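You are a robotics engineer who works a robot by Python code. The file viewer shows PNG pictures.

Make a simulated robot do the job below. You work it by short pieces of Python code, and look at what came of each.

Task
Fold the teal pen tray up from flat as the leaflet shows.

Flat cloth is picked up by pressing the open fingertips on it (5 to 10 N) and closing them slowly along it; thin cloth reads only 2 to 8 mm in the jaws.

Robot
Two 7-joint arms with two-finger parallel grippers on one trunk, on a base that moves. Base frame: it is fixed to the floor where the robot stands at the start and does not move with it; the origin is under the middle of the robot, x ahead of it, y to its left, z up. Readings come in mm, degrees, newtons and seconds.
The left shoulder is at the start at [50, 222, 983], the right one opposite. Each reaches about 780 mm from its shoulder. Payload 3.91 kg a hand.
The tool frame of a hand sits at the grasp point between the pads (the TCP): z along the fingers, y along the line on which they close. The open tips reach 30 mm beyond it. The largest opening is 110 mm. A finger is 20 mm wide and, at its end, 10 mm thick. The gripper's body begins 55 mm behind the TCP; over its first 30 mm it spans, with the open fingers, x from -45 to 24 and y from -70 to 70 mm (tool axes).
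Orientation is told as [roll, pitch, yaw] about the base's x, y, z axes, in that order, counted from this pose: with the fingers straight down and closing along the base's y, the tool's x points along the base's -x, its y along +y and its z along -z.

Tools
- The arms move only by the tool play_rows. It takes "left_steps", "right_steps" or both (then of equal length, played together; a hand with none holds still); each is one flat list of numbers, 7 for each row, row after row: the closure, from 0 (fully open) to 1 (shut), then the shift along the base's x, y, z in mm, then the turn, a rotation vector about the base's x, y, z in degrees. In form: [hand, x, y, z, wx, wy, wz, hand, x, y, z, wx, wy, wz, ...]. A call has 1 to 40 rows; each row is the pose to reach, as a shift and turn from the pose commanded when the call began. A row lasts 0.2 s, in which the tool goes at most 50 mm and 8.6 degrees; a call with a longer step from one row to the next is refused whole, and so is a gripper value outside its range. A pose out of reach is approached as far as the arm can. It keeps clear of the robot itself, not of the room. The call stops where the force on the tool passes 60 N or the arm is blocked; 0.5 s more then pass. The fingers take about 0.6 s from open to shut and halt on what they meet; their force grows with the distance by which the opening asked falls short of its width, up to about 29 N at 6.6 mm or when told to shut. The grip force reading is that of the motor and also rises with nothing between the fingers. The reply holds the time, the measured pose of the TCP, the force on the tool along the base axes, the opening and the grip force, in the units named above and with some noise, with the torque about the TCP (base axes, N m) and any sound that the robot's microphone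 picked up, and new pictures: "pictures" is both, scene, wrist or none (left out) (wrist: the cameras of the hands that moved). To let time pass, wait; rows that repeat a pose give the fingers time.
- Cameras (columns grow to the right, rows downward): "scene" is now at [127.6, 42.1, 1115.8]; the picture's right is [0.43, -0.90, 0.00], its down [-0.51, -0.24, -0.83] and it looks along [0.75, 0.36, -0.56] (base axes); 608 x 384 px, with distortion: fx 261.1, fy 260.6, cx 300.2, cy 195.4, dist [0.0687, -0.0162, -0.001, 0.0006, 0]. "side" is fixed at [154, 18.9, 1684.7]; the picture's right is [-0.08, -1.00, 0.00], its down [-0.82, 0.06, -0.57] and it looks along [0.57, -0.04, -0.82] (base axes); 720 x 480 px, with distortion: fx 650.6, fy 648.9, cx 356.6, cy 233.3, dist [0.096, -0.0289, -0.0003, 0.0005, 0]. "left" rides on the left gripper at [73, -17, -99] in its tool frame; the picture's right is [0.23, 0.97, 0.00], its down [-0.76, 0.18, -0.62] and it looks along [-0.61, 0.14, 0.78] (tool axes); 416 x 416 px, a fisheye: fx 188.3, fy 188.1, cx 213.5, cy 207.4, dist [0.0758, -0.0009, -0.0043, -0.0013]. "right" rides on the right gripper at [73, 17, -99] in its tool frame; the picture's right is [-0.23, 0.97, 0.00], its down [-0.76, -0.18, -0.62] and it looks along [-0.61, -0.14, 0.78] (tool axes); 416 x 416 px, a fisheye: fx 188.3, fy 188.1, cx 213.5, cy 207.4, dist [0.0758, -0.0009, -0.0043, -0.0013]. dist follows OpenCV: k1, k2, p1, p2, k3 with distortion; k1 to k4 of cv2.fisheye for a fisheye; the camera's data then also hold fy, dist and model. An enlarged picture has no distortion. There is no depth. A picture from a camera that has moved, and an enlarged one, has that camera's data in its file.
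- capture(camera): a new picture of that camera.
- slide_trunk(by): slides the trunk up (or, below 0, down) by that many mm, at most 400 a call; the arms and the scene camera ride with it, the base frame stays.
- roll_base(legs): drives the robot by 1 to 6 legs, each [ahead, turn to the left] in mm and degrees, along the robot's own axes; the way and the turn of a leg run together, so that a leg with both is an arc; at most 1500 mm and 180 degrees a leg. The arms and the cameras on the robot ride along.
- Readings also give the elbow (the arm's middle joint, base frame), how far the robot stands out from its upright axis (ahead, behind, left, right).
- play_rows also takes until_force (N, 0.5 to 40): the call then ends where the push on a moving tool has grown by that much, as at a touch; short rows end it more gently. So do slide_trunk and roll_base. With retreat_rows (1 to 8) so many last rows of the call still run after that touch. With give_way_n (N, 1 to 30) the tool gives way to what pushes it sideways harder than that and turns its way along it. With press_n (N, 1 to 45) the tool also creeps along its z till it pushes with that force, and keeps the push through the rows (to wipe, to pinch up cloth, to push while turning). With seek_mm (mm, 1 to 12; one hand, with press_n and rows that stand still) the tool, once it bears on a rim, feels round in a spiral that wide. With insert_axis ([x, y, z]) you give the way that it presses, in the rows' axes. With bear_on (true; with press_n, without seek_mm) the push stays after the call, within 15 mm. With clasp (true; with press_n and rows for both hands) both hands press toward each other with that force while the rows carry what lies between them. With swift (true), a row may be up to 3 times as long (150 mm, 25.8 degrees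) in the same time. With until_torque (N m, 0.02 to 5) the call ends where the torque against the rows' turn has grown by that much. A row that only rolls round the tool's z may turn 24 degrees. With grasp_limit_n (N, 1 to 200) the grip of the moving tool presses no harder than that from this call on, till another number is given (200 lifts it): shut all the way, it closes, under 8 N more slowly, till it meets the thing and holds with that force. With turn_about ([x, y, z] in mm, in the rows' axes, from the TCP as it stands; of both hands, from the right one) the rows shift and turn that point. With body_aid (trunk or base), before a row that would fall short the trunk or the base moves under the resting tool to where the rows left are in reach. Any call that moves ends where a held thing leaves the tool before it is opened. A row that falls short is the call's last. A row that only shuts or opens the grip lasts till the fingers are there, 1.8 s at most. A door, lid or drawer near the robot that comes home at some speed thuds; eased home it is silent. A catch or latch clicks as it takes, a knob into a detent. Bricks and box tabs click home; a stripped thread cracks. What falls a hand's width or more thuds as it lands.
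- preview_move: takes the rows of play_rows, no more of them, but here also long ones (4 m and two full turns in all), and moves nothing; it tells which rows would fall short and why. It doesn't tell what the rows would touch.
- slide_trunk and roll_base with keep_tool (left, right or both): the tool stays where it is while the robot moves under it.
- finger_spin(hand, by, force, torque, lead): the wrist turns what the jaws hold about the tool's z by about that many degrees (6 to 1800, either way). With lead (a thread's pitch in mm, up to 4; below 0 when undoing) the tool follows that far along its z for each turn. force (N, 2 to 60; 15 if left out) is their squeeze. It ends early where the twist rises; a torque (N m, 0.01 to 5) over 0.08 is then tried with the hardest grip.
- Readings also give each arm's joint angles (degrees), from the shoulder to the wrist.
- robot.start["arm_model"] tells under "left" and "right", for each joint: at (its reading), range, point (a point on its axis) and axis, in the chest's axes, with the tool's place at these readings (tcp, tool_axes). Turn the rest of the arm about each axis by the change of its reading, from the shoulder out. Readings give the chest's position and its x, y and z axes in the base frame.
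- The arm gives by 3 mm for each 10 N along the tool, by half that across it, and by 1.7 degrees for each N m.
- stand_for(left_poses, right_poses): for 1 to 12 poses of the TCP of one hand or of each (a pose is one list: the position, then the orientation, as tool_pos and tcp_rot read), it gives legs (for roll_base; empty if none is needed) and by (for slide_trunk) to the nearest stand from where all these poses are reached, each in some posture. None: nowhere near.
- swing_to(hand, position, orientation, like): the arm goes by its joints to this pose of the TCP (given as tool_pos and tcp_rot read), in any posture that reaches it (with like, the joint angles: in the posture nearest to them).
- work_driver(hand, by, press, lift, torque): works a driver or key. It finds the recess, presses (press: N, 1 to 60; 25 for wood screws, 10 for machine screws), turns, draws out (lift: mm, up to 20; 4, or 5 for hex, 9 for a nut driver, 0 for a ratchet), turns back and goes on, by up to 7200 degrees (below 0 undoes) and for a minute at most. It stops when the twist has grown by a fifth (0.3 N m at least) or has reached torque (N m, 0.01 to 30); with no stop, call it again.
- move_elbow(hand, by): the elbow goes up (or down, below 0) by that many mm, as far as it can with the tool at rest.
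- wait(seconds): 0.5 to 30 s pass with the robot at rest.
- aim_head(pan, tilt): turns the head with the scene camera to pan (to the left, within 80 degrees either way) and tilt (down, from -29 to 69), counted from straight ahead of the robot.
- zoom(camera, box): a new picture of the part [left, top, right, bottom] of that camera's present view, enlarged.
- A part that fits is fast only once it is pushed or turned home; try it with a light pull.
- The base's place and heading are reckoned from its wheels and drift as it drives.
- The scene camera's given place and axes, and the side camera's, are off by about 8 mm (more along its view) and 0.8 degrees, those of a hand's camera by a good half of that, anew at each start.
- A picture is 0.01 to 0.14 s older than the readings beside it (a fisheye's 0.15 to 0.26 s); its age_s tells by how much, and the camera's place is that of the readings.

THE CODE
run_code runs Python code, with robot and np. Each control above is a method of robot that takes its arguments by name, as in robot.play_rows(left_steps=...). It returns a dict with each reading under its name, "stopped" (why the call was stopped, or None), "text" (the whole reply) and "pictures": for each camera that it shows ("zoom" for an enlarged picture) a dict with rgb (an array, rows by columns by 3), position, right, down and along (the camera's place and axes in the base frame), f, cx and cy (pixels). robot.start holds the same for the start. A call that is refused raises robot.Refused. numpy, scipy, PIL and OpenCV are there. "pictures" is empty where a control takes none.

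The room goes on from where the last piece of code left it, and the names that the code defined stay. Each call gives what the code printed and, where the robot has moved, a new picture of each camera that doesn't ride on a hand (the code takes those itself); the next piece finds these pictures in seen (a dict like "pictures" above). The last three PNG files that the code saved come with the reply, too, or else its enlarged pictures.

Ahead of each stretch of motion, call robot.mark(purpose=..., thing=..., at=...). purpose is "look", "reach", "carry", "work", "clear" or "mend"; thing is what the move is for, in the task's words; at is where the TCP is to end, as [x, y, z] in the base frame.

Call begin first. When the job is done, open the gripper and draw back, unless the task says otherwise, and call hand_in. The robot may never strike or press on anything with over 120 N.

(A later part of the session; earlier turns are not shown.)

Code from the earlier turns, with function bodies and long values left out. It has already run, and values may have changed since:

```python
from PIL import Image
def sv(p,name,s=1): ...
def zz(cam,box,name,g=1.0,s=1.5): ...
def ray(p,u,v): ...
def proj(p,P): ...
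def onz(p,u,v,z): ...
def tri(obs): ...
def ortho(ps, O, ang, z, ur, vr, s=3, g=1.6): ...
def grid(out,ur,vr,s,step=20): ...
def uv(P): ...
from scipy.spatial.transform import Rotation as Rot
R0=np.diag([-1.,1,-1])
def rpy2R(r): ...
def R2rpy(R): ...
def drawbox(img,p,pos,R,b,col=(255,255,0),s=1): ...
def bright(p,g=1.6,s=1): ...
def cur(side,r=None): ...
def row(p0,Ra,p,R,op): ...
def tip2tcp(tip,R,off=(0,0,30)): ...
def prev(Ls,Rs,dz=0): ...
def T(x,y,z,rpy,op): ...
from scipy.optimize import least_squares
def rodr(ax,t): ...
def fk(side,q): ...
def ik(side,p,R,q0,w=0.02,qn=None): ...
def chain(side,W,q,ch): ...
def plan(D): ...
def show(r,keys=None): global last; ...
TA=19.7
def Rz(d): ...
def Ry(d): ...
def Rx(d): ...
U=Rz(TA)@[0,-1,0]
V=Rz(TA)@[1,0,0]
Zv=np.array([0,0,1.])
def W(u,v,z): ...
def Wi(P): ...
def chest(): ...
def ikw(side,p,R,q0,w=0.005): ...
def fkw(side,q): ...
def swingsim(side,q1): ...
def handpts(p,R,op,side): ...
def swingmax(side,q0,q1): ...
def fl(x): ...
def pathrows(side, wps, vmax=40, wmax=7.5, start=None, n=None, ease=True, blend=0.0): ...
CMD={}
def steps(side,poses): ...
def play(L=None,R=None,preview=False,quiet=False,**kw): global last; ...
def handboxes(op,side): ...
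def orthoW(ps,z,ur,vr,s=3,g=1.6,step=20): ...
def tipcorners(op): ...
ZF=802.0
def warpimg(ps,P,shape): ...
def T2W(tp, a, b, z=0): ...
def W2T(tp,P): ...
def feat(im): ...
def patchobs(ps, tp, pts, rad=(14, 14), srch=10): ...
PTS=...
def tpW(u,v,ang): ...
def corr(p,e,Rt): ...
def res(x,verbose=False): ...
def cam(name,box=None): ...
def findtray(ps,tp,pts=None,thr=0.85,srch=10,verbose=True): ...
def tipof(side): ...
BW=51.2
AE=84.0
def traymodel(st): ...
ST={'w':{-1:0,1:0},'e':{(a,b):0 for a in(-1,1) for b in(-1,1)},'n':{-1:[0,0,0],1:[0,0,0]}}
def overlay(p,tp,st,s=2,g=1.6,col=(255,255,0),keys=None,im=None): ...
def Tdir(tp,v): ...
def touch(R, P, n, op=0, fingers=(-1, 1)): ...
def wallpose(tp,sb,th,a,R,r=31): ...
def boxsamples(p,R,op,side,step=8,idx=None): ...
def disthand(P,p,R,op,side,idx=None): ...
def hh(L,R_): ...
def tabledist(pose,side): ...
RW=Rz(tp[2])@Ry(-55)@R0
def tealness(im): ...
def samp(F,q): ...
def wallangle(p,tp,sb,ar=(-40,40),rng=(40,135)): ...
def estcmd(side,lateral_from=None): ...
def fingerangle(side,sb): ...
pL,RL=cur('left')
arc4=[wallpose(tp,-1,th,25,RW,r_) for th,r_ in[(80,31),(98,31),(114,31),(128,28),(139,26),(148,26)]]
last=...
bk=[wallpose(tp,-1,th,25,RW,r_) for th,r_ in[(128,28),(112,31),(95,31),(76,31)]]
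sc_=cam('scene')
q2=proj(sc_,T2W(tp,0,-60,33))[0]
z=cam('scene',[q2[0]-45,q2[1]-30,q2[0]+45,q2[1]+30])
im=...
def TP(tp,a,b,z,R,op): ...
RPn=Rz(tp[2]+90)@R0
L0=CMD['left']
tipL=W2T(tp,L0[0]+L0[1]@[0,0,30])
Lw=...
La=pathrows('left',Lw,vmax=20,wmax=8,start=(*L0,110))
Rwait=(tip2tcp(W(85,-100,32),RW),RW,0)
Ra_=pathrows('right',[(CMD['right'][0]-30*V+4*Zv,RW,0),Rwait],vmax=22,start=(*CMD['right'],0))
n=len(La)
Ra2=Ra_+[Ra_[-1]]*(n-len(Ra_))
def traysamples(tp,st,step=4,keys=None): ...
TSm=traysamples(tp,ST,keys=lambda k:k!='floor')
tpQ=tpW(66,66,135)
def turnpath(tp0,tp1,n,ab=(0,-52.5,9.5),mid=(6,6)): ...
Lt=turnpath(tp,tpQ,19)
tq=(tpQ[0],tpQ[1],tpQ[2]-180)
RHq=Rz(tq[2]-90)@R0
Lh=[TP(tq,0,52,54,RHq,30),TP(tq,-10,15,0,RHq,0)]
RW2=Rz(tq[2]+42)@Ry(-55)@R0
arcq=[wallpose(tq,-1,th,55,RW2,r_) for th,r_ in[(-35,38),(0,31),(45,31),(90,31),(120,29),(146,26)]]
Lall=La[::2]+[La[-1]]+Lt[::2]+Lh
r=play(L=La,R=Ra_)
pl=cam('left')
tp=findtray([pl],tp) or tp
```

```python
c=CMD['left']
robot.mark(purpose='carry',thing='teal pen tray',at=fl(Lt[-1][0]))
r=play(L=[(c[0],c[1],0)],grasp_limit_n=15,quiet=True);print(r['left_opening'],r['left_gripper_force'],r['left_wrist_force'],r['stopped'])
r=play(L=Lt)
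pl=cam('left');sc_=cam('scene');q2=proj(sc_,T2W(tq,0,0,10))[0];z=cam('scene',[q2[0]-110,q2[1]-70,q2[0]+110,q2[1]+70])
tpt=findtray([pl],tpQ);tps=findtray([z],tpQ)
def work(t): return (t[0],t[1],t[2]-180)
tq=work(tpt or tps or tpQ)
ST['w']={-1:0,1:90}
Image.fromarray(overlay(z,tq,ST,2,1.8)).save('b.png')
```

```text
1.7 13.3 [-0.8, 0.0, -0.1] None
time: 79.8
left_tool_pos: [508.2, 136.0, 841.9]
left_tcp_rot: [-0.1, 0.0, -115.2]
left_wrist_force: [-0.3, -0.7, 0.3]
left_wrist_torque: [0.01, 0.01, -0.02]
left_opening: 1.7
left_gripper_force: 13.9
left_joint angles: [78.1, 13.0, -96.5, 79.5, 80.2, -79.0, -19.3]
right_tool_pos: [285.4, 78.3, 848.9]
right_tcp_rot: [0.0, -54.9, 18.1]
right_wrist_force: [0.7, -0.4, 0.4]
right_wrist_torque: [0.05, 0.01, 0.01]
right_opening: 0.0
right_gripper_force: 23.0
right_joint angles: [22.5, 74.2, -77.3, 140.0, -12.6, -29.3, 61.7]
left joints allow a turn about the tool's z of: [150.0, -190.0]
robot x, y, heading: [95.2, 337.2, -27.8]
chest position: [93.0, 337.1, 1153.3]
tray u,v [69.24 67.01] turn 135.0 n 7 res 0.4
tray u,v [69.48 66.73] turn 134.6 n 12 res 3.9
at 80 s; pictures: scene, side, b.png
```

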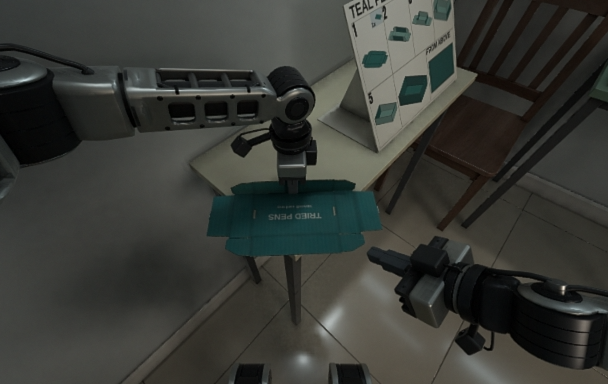

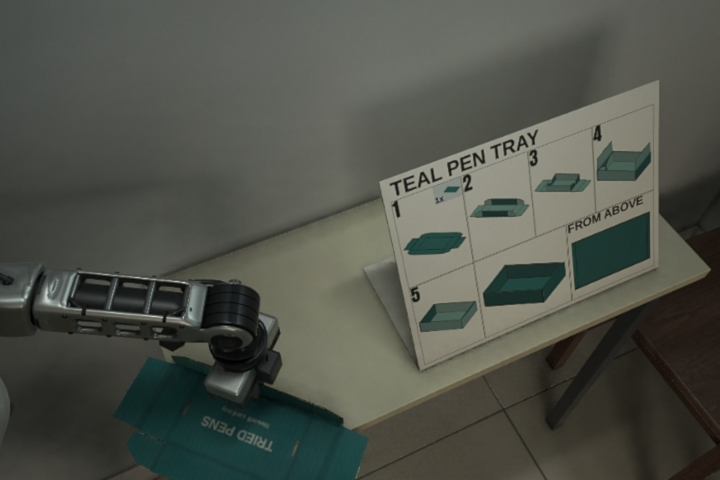

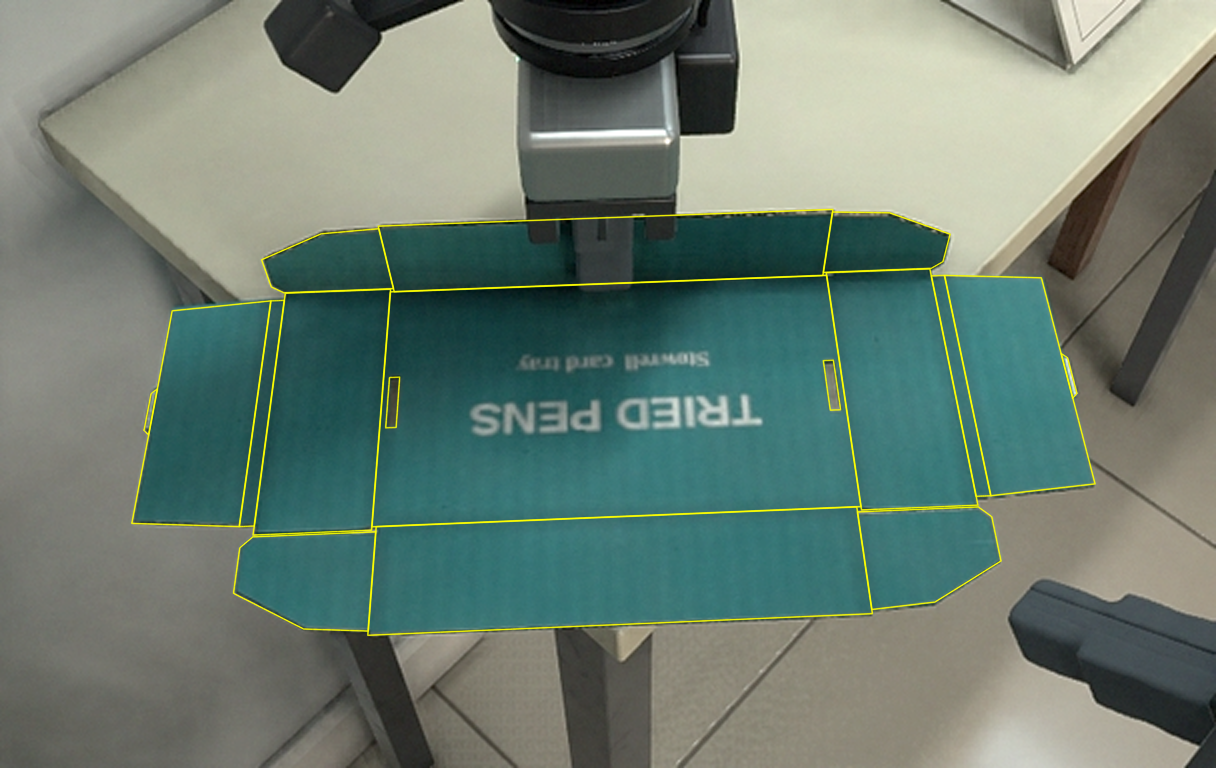

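```python
def free(side):
    CMD[side]=cur(side);return (*CMD[side],last[side+'_opening'])
s0=free('left');s1=free('right')
RHq=Rz(tq[2]-90)@R0
tl=W2T(tq,tipof('left')[0]);print(tl)
Lw=[TP(tq,tl[0],tl[1]+1,30,RHq,20),TP(tq,tl[0],tl[1]+1,50,RHq,20),TP(tq,-5,32,53,RHq,14),TP(tq,-12,14,35,RHq,0),TP(tq,-12,12,8,RHq,0)]
La=[(s0[0],s0[1],20)]+pathrows('left',Lw,vmax=17,start=(s0[0],s0[1],20))+[TP(tq,-12,12,z_,RHq,0) for z_ in(2,-2,-5)]
RW2=Rz(tq[2]+42)@Ry(-55)@R0
arcq=[wallpose(tq,-1,th,52,RW2,r_) for th,r_ in[(-33,37),(-18,33),(-2,31),(14,31),(30,31),(47,31),(64,31),(81,31),(98,31),(113,30),(126,29),(137,28),(145,28),(149,28)]]
pre=(arcq[0][0]-Tdir(tq,[-12,20,0]),RW2,0)
Rb=pathrows('right',[(pre[0]-Tdir(tq,[-12,14,-14]),RW2,0),pre,arcq[0]],vmax=12,start=s1)
n=max(len(La),len(Rb));Rb=[Rb[0]]*0+Rb
ST['w']={-1:0,1:87};TSm=traysamples(tq,ST,keys=lambda k:k!='floor')
print([round(disthand(TSm,*l,'left')) for l in La]);print([round(disthand(TSm,*l,'right')) for l in Rb]);print([round(tabledist(w,'right')) for w in Rb+arcq])
# actual wall angle and ear contact along the arc
for w in arcq:
    for th in range(0,160,2):
        ST['w'][-1]=th
        if disthand(traysamples(tq,ST,3,keys=lambda k:k in(('w',-1),('e',1,-1))),*w,'right')>1.0 and th>np.degrees(np.arctan2(*(lambda t:(t[2],-t[1]-BW))(W2T(tq,w[0]+w[1]@[0,0,30])))): break
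    print(th,round(disthand(traysamples(tq,ST,3,keys=lambda k:k==('e',1,-1)),*w,'right'),1),end=' | ')
ST['w'][-1]=0
robot.mark(purpose='reach',thing='floor panel and second long wall of the teal pen tray',at=fl(arcq[0][0]))
```

```text
[-1.92 50.73  9.9 ]
[7, 8, 8, 13, 12, 17, 29, 26, 26, 26, 26, 25]
[36, 31, 26, 23, 22, 21, 24, 23, 23, 19, 11, 7]
[99, 93, 87, 82, 77, 72, 68, 61, 52, 42, 31, 26, 26, 27, 26, 27, 28, 30, 28, 25, 20, 17, 24, 21, 18, 16]
0 13.3 | 0 13.5 | 10 14.0 | 22 15.4 | 32 15.8 | 46 16.2 | 62 17.2 | 80 19.4 | 98 21.9 | 114 22.4 | 126 25.2 | 138 26.3 | 146 26.0 | 150 25.7 |
at 80 s; pictures: none, as the robot has not moved
```

```python
r=play(L=La,R=Rb)
def look(tq,zoom=True,st=None,name='b.png',half=(110,70)):
    pl=cam('left');sc_=cam('scene');q2=proj(sc_,T2W(tq,0,0,15))[0];z=cam('scene',[q2[0]-half[0],q2[1]-half[1],q2[0]+half[0],q2[1]+half[1]])
    t0=(tq[0],tq[1],tq[2]+180);P7=PTS[:7]
    t1=findtray([z],t0,P7);t2=findtray([pl],t0,P7)
    t=t1 or t2 or t0
    tq=work(t)
    Image.fromarray(overlay(z,tq,st or ST,2,1.8)).save(name)
    return tq,z
tq,z=look(tq)
print(W2T(tq,tipof('left')[0]),cur('right')[0]-arcq[0][0])
```

```text
time: 82.6
left_tool_pos: [476.3, 161.8, 831.9]
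left_tcp_rot: [0.4, -0.2, -115.1]
left_wrist_force: [-1.2, 1.8, 11.0]
left_wrist_torque: [0.11, -0.01, 0.01]
left_opening: 0.0
left_gripper_force: 0.0
left_joint angles: [77.2, 17.2, -98.6, 90.7, 77.1, -77.9, -11.6]
right_tool_pos: [333.1, 144.7, 787.7]
right_tcp_rot: [0.0, -54.9, 16.6]
right_wrist_force: [0.6, 0.4, 0.6]
right_wrist_torque: [0.01, 0.01, 0.04]
right_opening: 0.0
right_gripper_force: 22.8
right_joint angles: [20.5, 50.6, -80.6, 127.0, -17.2, -39.9, 58.8]
left joints allow a turn about the tool's z of: [160.0, -190.0]
right joints allow a turn about the tool's z of: [210.0, -280.0]
robot x, y, heading: [95.1, 337.2, -27.8]
chest position: [91.2, 337.0, 1152.5]
tray u,v [69.34 66.16] turn 134.6 n 6 res 3.3
tray u,v [68.53 66.77] turn 135.0 n 2 res 0.0
[-12.28  11.57  -0.1 ] [-0.3   0.22 -1.7 ]
at 83 s; pictures: scene, side, b.png
```

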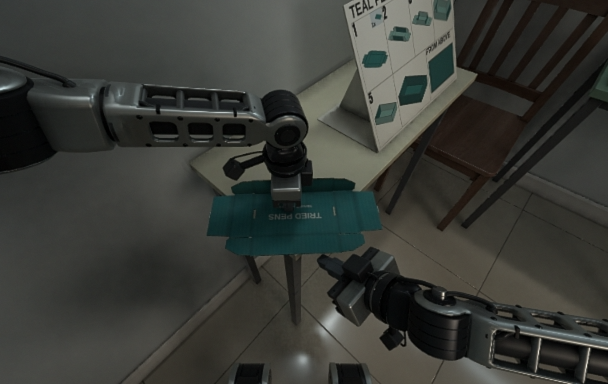

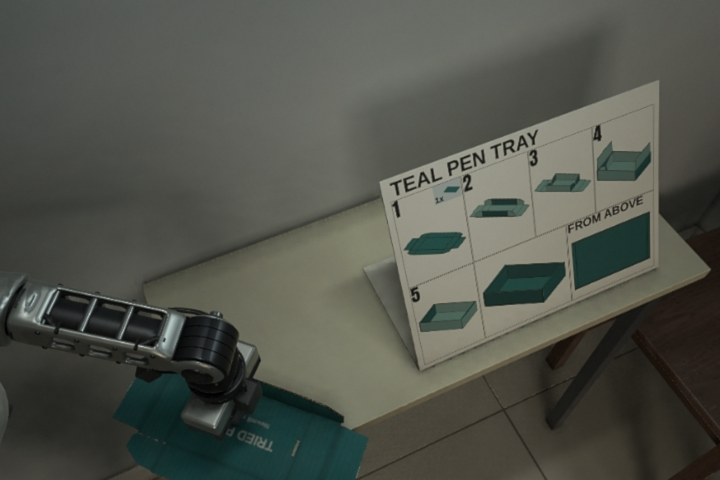

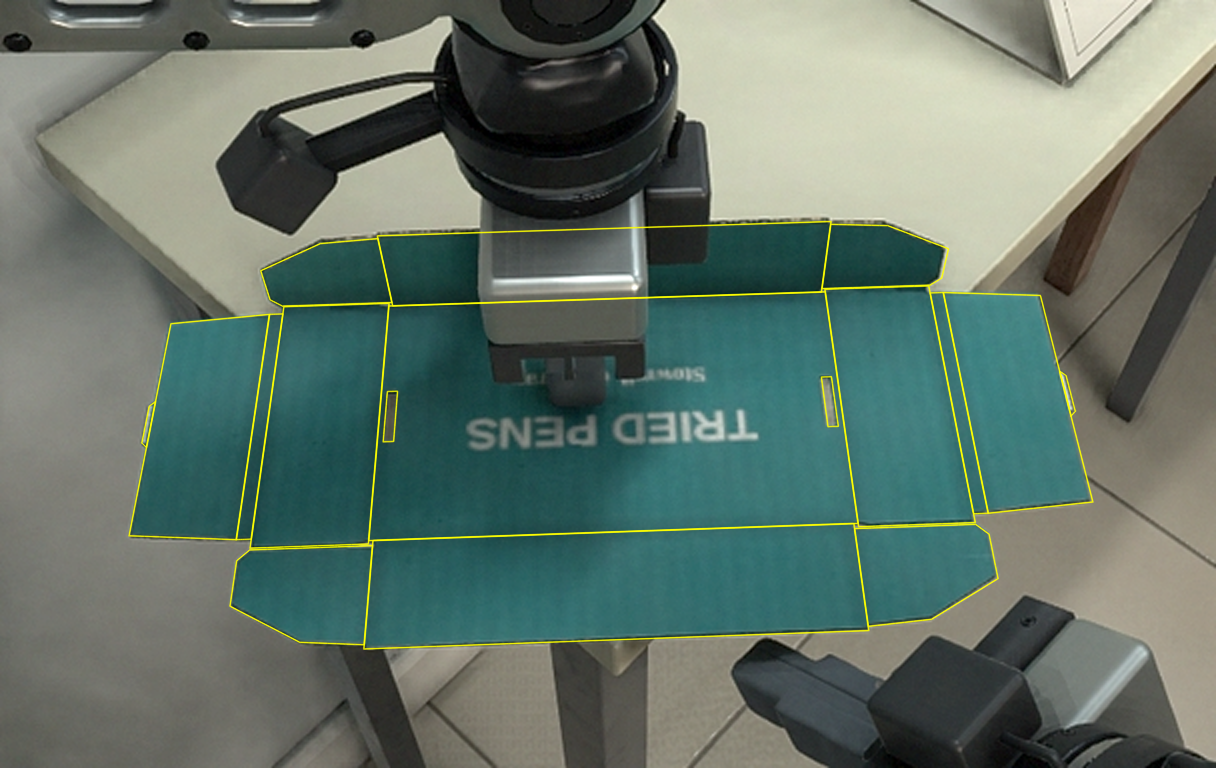

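```python
arcq=[wallpose(tq,-1,th,52,RW2,r_) for th,r_ in[(-18,33),(-2,31),(14,31),(30,31),(47,31),(64,31),(81,31),(98,31),(113,30),(126,29),(137,28),(144,28),(148,28)]]
robot.mark(purpose='work',thing='second long wall of the teal pen tray',at=fl(arcq[-1][0]))
c=CMD['left']
r=play(L=[(c[0]-3*Zv,c[1],0)],R=arcq)
tp=tq;print(fingerangle('right',-1))
ST['w'][-1]=140
tq,z=look(tq);tp=tq;print(fingerangle('right',-1))
```

```text
time: 85.5
left_tool_pos: [476.8, 160.8, 832.3]
left_tcp_rot: [0.1, 0.0, -115.3]
left_wrist_force: [-0.2, 3.9, 16.8]
left_wrist_torque: [0.08, -0.02, 0.12]
left_opening: 0.0
left_gripper_force: 0.5
left_joint angles: [77.0, 17.0, -98.5, 90.0, 77.3, -77.9, -12.2]
right_tool_pos: [389.2, 125.1, 842.2]
right_tcp_rot: [0.3, -55.4, 16.5]
right_wrist_force: [-4.3, 1.0, 1.2]
right_wrist_torque: [0.02, 0.07, 0.02]
right_opening: 0.0
right_gripper_force: 22.3
right_joint angles: [34.9, 49.1, -79.1, 128.0, 2.7, -43.1, 51.7]
left joints allow a turn about the tool's z of: [160.0, -190.0]
right joints allow a turn about the tool's z of: [200.0, -290.0]
robot x, y, heading: [95.1, 337.2, -27.8]
chest position: [91.1, 336.7, 1153.2]
144.73473034332514
few [((-20, -12), array([463.37, 128.02, 802.  ]), 0.9604678750038147)]
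tray u,v [70.62 68.38] turn 136.7 n 2 res 0.1
138.32505139744404
at 85 s; pictures: scene, side, b.png
```

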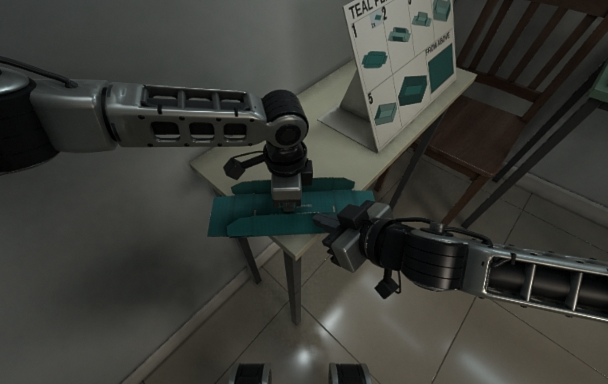

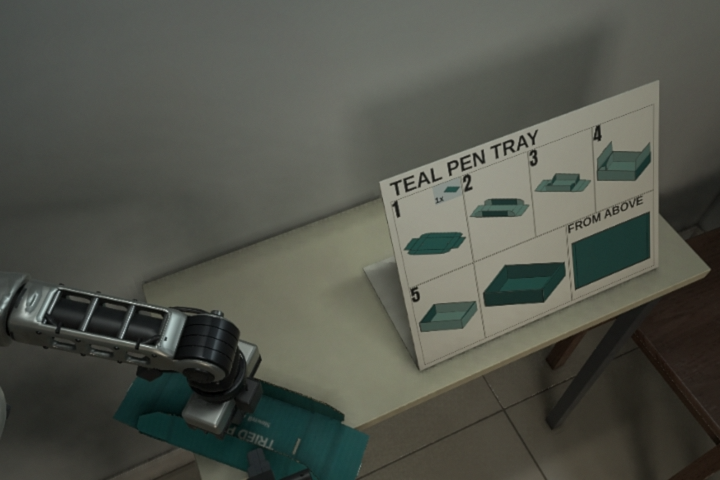

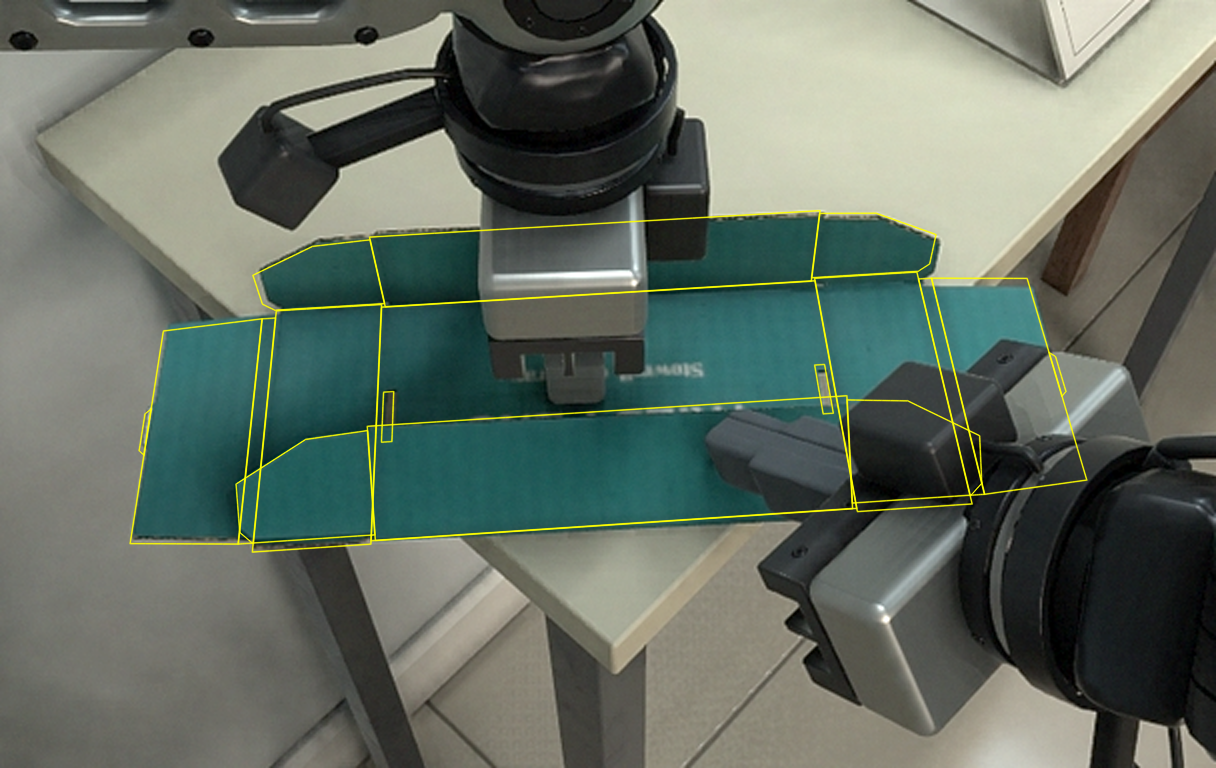

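```python
r=robot.wait(seconds=11);last=r;print(r['time'],r.get('right_mean force'),r.get('left_mean force'))
tq=tpW(69.6,67.5,-44.7);tp=tq
def tipset(R,op=0): return np.array([[x,y,30] for y in(-op/2-10,op/2+10) for x in(10,-10)],float)@R.T
def earpose(tq,sa,sb,psi,R,rc=30,zlow=5,lean=1.0):
    p=np.radians(psi);e=Tdir(tq,[sa*np.cos(p),-sb*np.sin(p),0]);n=Tdir(tq,[-sa*np.sin(p),-sb*np.cos(p),0])
    H=T2W(tq,sa*AE,sb*(BW+lean),0);cs=tipset(R);k=cs@n;w=np.exp((k-k.max())/5.0);c=(cs*w[:,None]).sum(0)/w.sum()
    P=H+e*(rc-c@e)+n*(-0.9-k.max())+Zv*(zlow-cs[:,2].min())
    return (P,R,0)
def tipT(tq,pose): return W2T(tq,pose[0]+pose[1]@[0,0,30])
def envdist(pose,side,q=None):
    Q=Wi(boxsamples(*pose,side,12));dw=345-Q[:,1].max()
    e=np.stack([326-Q[:,0],30-Q[:,1],Q[:,2]-275],1);dl=np.linalg.norm(np.maximum(e,0),axis=1).min()
    return round(dw),round(dl),round(tabledist(pose,side))
RE=Rz(tq[2])@Rx(45)@R0
PS=[(-14,31),(4,30),(22,29),(40,29),(58,29),(76,30),(94,30),(110,30),(124,30),(136,30),(143,30)]
earN=[earpose(tq,1,-1,ps,RE,rc) for ps,rc in PS]
earF=[earpose(tq,1,1,ps,RE,rc) for ps,rc in PS]
def slerp(A,B,s): return Rot.from_rotvec(s*Rot.from_matrix(B@A.T).as_rotvec()).as_matrix()@A
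bk=[wallpose(tq,-1,th,52+da,RW2,r_) for th,r_,da in[(130,29,0),(110,30,0),(88,31,1),(68,31,5)]]
tr=pathrows('right',[TP(tq,85,-84,20,slerp(RW2,RE,0.35),0),TP(tq,112,-82,14,slerp(RW2,RE,0.8),0),earN[0]],vmax=16,wmax=8,start=bk[-1],ease=False)
ST['w']={-1:84,1:85}
TSm=traysamples(tq,ST)
Lp=(*cur('left'),0)
print([round(disthand(TSm,*l,'right')) for l in tr]);print([envdist(w,'right') for w in tr[::2]+earN[::3]+earF[::3]])
print([round(hh(Lp,w)) for w in earN],[round(hh(Lp,w)) for w in earF])
print([np.round(tipT(tq,w)).tolist() for w in earN])
for (ps,rc),w in zip(PS,earN):
    ST['e'][1,-1]=max(ps,0);ST['w'][-1]=88
    print(ps,round(disthand(traysamples(tq,ST,2,keys=lambda k:k==('e',1,-1)),*w,'right'),1),round(disthand(traysamples(tq,ST,3,keys=lambda k:k!=('e',1,-1) and k[0]!='n' and k!='floor'),*w,'right'),1),end=' | ')
ST['e'][1,-1]=0;ST['w'][-1]=84
play(R=bk+tr+earN[1:],preview=True)
```

```text
96.5 [-4.18, 0.42, 1.26] [0.37, 3.03, 16.71]
[12, 15, 17, 18, 17, 18, 18, 14, 7]
[(370, 237, 38), (387, 228, 51), (395, 218, 57), (403, 202, 62), (395, 180, 53), (395, 180, 53), (377, 154, 38), (344, 129, 11), (329, 129, 7), (293, 37, 7), (313, 64, 7), (314, 88, 7), (300, 88, 7)]
[105, 105, 103, 100, 94, 86, 76, 69, 61, 55, 52] [98, 101, 100, 98, 93, 86, 76, 68, 61, 55, 52]
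[[111.0, -72.0, 12.0], [115.0, -61.0, 12.0], [115.0, -53.0, 12.0], [113.0, -45.0, 12.0], [108.0, -37.0, 12.0], [100.0, -28.0, 12.0], [90.0, -21.0, 12.0], [83.0, -17.0, 12.0], [76.0, -18.0, 12.0], [70.0, -20.0, 12.0], [67.0, -23.0, 12.0]]
-14 9.4 22.4 | 4 1.3 23.7 | 22 1.8 24.3 | 40 1.8 22.1 | 58 1.1 17.4 | 76 1.1 16.5 | 94 0.9 21.1 | 110 2.1 24.6 | 124 1.4 23.8 | 136 0.7 21.3 | 143 1.0 18.9 | preview 23 every row is in reach
at 96 s; pictures: scene, side
```

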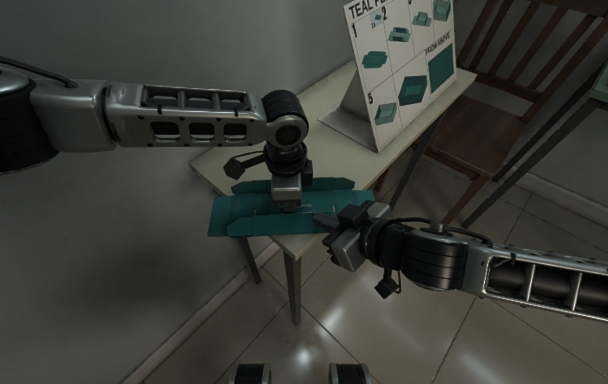

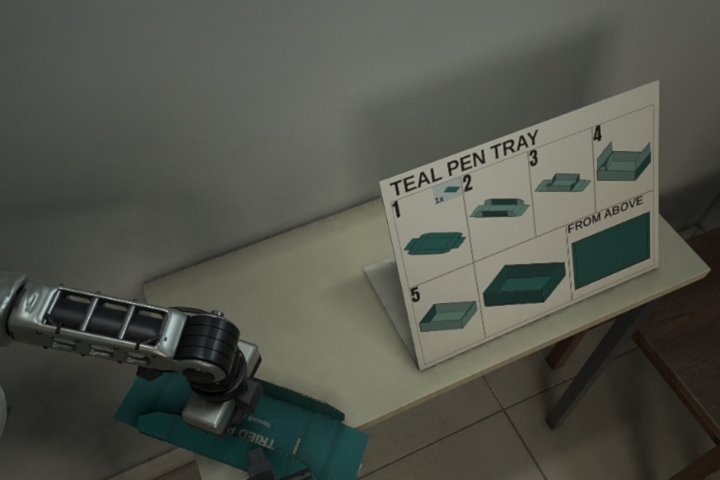

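```python
earN=[earpose(tq,1,-1,ps,RE,rc,6) for ps,rc in PS]
tr=pathrows('right',[TP(tq,85,-84,20,slerp(RW2,RE,0.35),0),TP(tq,110,-84,14,slerp(RW2,RE,0.8),0),earN[0]],vmax=16,wmax=8,start=bk[-1],ease=False)
robot.mark(purpose='reach',thing='near right ear of the teal pen tray',at=fl(earN[0][0]))
r=play(R=bk+tr)
print(cur('right')[0]-earN[0][0])
PT2=[(-81,0),(81,0),(-44,8),(-30,8),(-15,8),(0,8),(15,8),(30,8),(44,8),(-28,-12),(-14,-12),(0,-12),(14,-12),(28,-12)]
def look(tq,st=None,name='b.png',half=(110,70),cams=('left','right'),ctr=(0,0,15)):
    sc_=cam('scene');q2=proj(sc_,T2W(tq,*ctr))[0];z=cam('scene',[q2[0]-half[0],q2[1]-half[1],q2[0]+half[0],q2[1]+half[1]])
    t0=(tq[0],tq[1],tq[2]+180);ob=[];PIC={'scene':z}
    for c in cams: PIC[c]=cam(c)
    for c,p in PIC.items():
        o=[o for o in patchobs([p],t0,PT2,rad=(7,12),srch=7) if o[2]>0.9]
        if o: print(c,len(o),np.round(np.median([W2T(tq,Pw)[:2]+np.array(ab) for ab,Pw,s in o],0),1),end='; ')
        ob+=o
    if len(ob)>=2:
        f=lambda x: np.r_[np.concatenate([(T2W(x,*ab,0)-Pw)[:2] for ab,Pw,s in ob]),(x[2]-t0[2])*0.5]
        s=least_squares(f,np.array(t0,float),loss='cauchy',f_scale=0.8);tq=work(tuple(s.x))
    print('tray',Wi([tq[0],tq[1],ZF])[:2],round(tq[2]-TA,1))
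    Image.fromarray(overlay(z,tq,st or ST,2,1.8)).save(name)
    return tq,PIC
tq,PIC=look(tq)
Image.fromarray(overlay(PIC['left'],tq,ST,2.5,1.5)).save('a.png')
```

```text
time: 99.5
left_tool_pos: [477.0, 160.5, 832.3]
left_tcp_rot: [0.2, -0.1, -115.4]
left_wrist_force: [0.7, 2.5, 16.2]
left_wrist_torque: [0.1, -0.01, 0.04]
left_opening: 0.0
left_gripper_force: 0.0
left_joint angles: [77.2, 17.0, -98.4, 90.2, 77.3, -78.0, -12.2]
right_tool_pos: [341.0, 64.8, 837.3]
right_tcp_rot: [44.8, -0.3, -25.3]
right_wrist_force: [-0.3, -0.1, 0.2]
right_wrist_torque: [0.0, 0.02, 0.01]
right_opening: 0.0
right_gripper_force: 22.3
right_joint angles: [53.3, 61.2, -83.1, 113.7, 102.0, -42.6, 31.0]
right joints allow a turn about the tool's z of: [140.0, -200.0]
robot x, y, heading: [95.1, 337.2, -27.8]
chest position: [91.6, 336.5, 1150.8]
[-0.16 -1.28  1.02]
scene 9 [1. 1.]; left 4 [0.5 0.5]; right 2 [0.2 1.7]; tray [70.83 67.73] -44.0
at 99 s; pictures: scene, side, b.png, a.png
```

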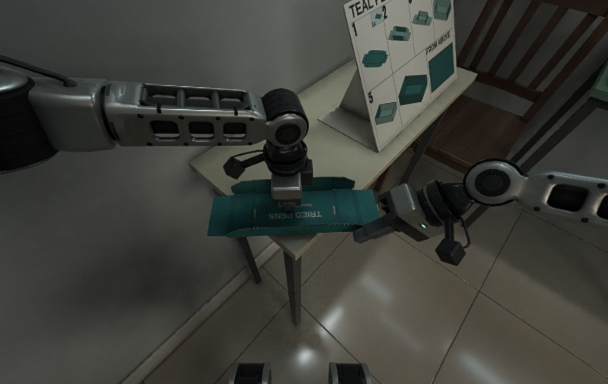

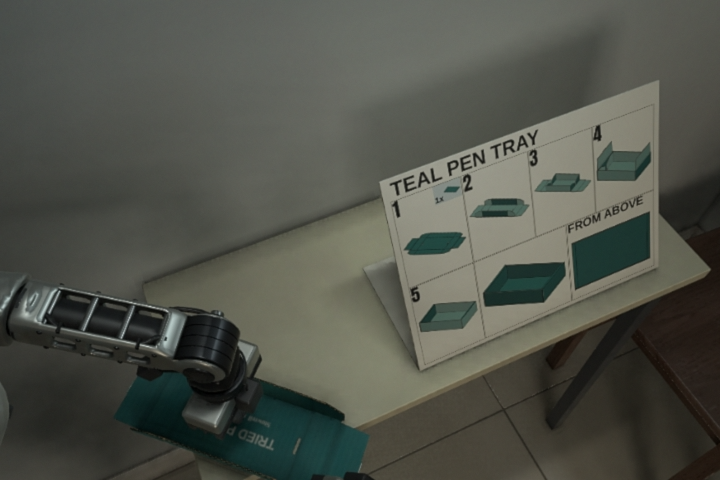

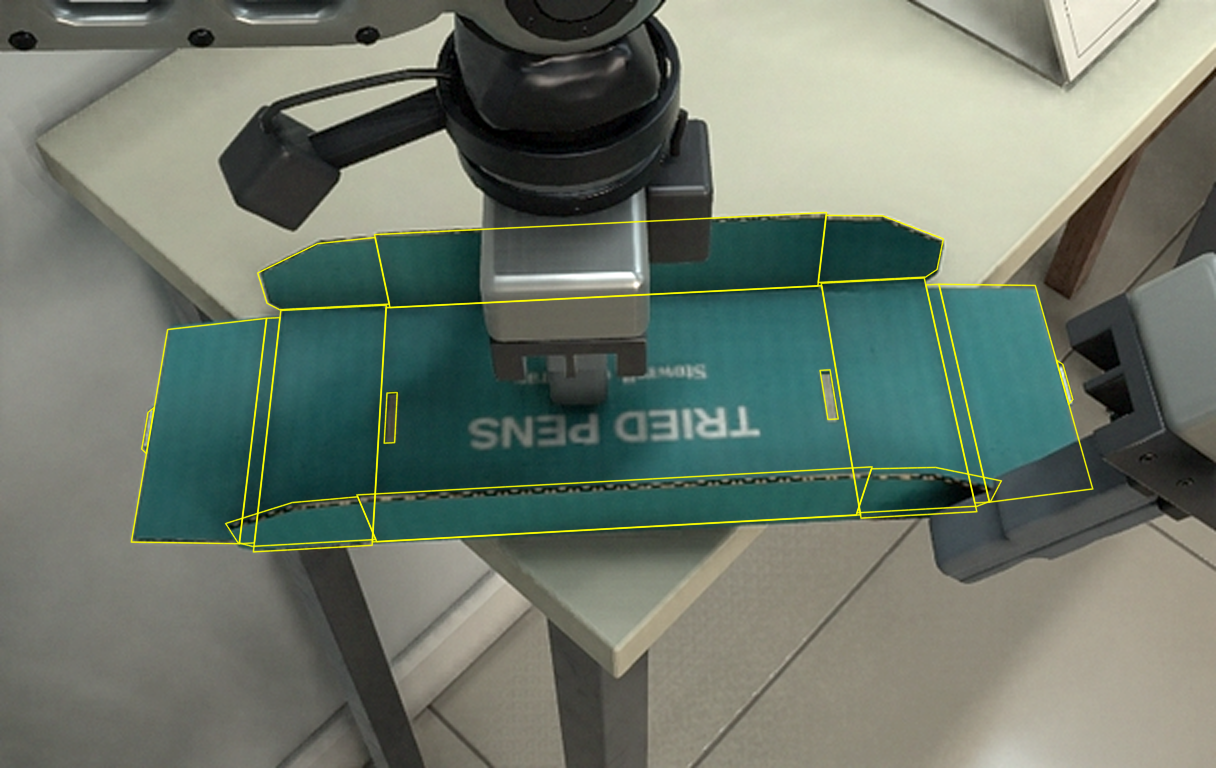

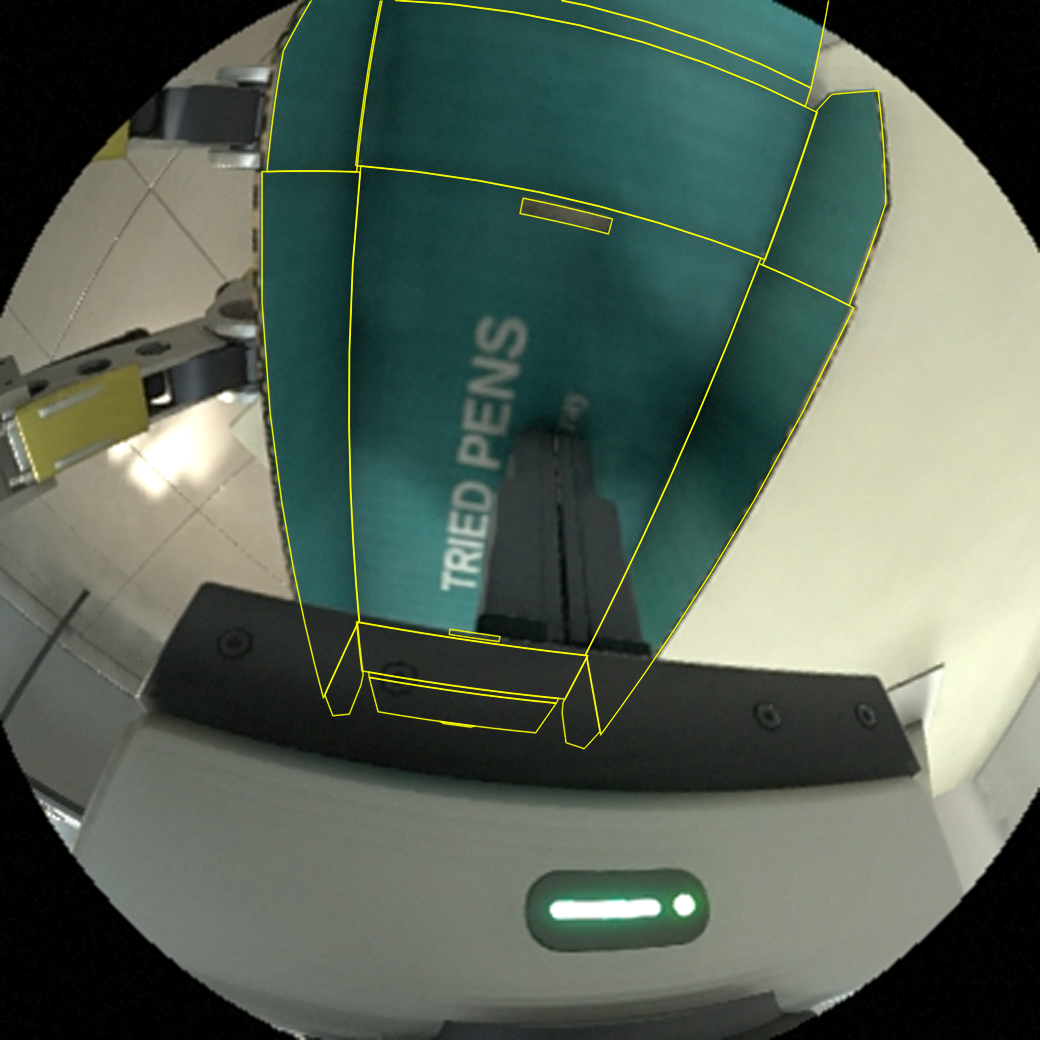

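```python
free('right')
PS=[(-14,31),(4,30),(22,29),(40,29),(58,29),(76,30),(94,30),(110,30),(124,30),(134,30),(140,30)]
earN=[earpose(tq,1,-1,ps,RE,rc,6) for ps,rc in PS]
robot.mark(purpose='work',thing='near right ear of the teal pen tray',at=fl(earN[-1][0]))
r=play(R=earN[1:],quiet=True);print(r['time'],r['stopped'],r['right_wrist_force'],cur('right')[0]-earN[-1][0])
ST['e'][1,-1]=138
tq,PIC=look(tq,half=(70,45),ctr=(60,0,15))
Image.fromarray(overlay(PIC['right'],tq,ST,2.5,1.5)).save('a.png')
```

```text
101.7 None [-0.1, -0.4, 0.2] [-1.34  0.67 -1.28]
scene 9 [ 0.3 -0. ]; left 4 [-0.2  0. ]; right 4 [-2.3 -2. ]; tray [70.74 67.44] -44.3
at 102 s; pictures: scene, side, b.png, a.png
```

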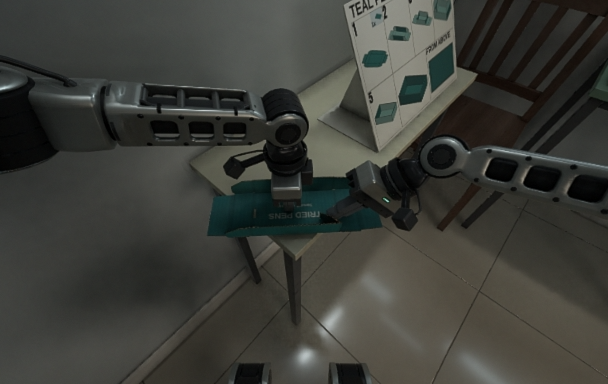

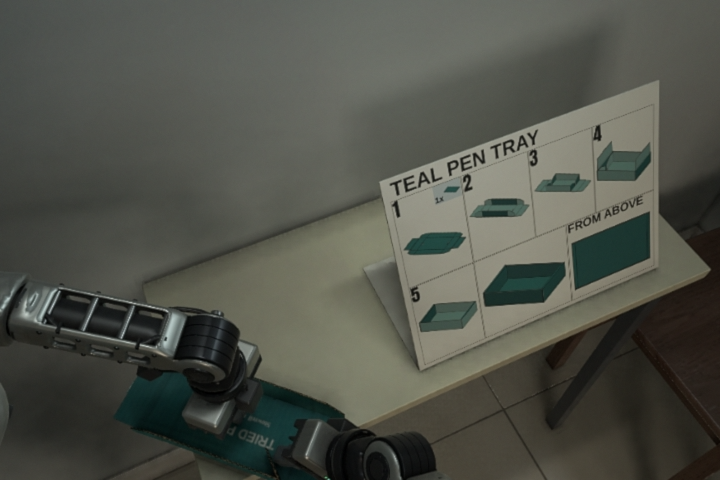

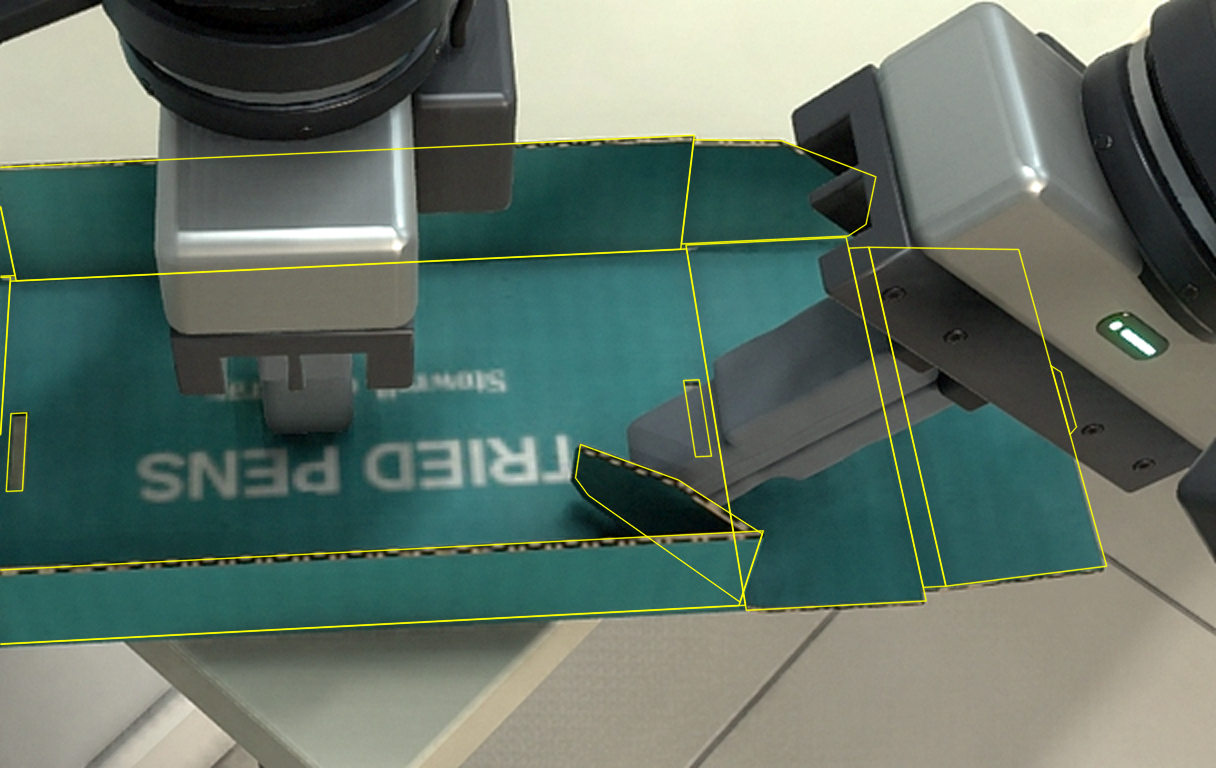

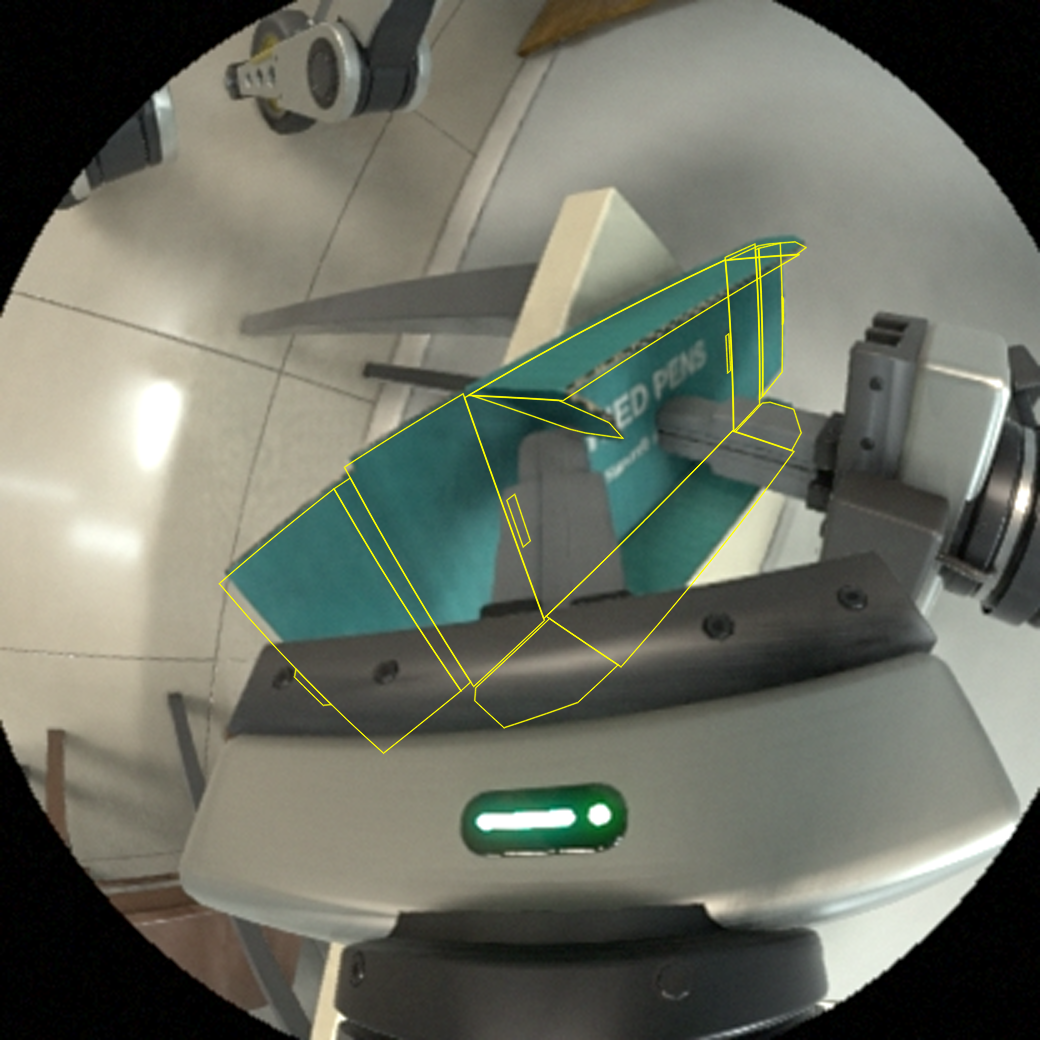

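```python
r=robot.wait(seconds=7);last=r
earF=[earpose(tq,1,1,ps,RE,rc,6) for ps,rc in PS]
bk=[earpose(tq,1,-1,ps,RE,rc,6) for ps,rc in[(128,30),(108,32),(88,34)]]
tr=pathrows('right',[TP(tq,114,-4,18,RE,0),TP(tq,142,28,26,RE,0),TP(tq,146,60,26,RE,0),TP(tq,130,77,18,RE,0),earF[0]],vmax=22,start=bk[-1],ease=False)
ST['e'][1,-1]=78;TSm=traysamples(tq,ST,keys=lambda k:k[0] in 'we')
print([round(disthand(TSm,*l,'right')) for l in tr],[envdist(w,'right') for w in tr])
dense=pathrows('right',tr[1:],vmax=4,start=tr[0],ease=False);print(min(disthand(TSm,*l,'right') for l in dense))
play(R=bk+tr+earF[1:],preview=True)
```

```text
[9, 24, 21, 12, 11, 13, 8] [(347, 114, 16), (347, 99, 19), (345, 84, 22), (336, 65, 21), (322, 45, 20), (302, 31, 13), (292, 35, 8)]
7.084146595150103
preview 20 every row is in reach
at 109 s; pictures: scene, side
```

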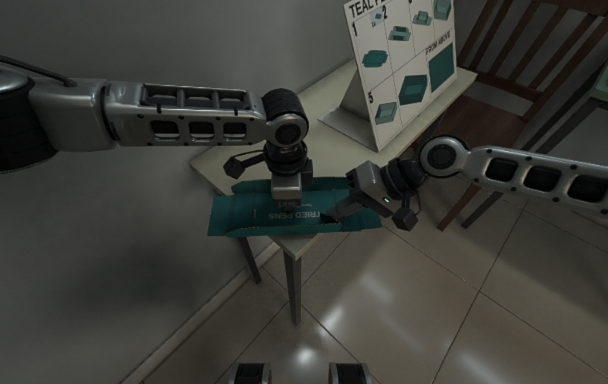

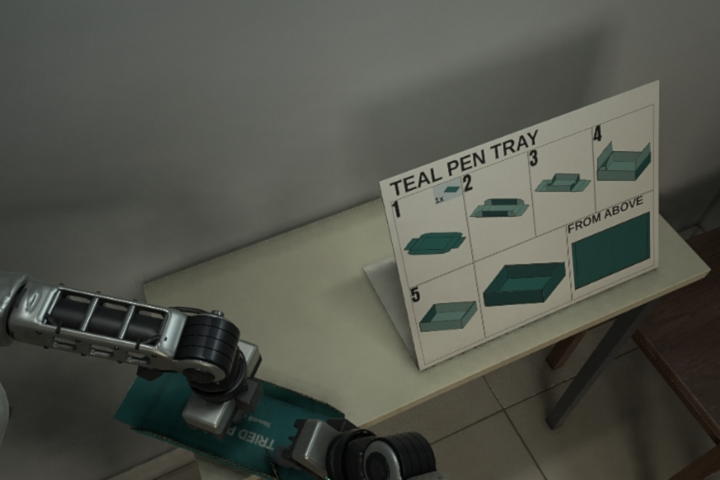

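```python
robot.mark(purpose='work',thing='far right ear of the teal pen tray',at=fl(earF[-1][0]))
r=play(R=bk+tr+earF[1:],quiet=True);print(r['time'],r['stopped'],r['right_wrist_force'],r['left_wrist_force'],cur('right')[0]-earF[-1][0])
ST['e'][1,-1]=80;ST['e'][1,1]=139
tq,PIC=look(tq,half=(70,45),ctr=(60,0,15))
Image.fromarray(overlay(PIC['right'],tq,ST,2.5,1.5)).save('a.png')
```

```text
113.1 None [0.0, -0.1, 0.8] [0.4, 1.6, 16.6] [-0.32 -0.61 -1.38]
scene 10 [0.3 0.3]; left 4 [-0.2  0. ]; right 7 [-1.3  1. ]; tray [70.77 67.74] -44.1
at 113 s; pictures: scene, side, b.png, a.png
```

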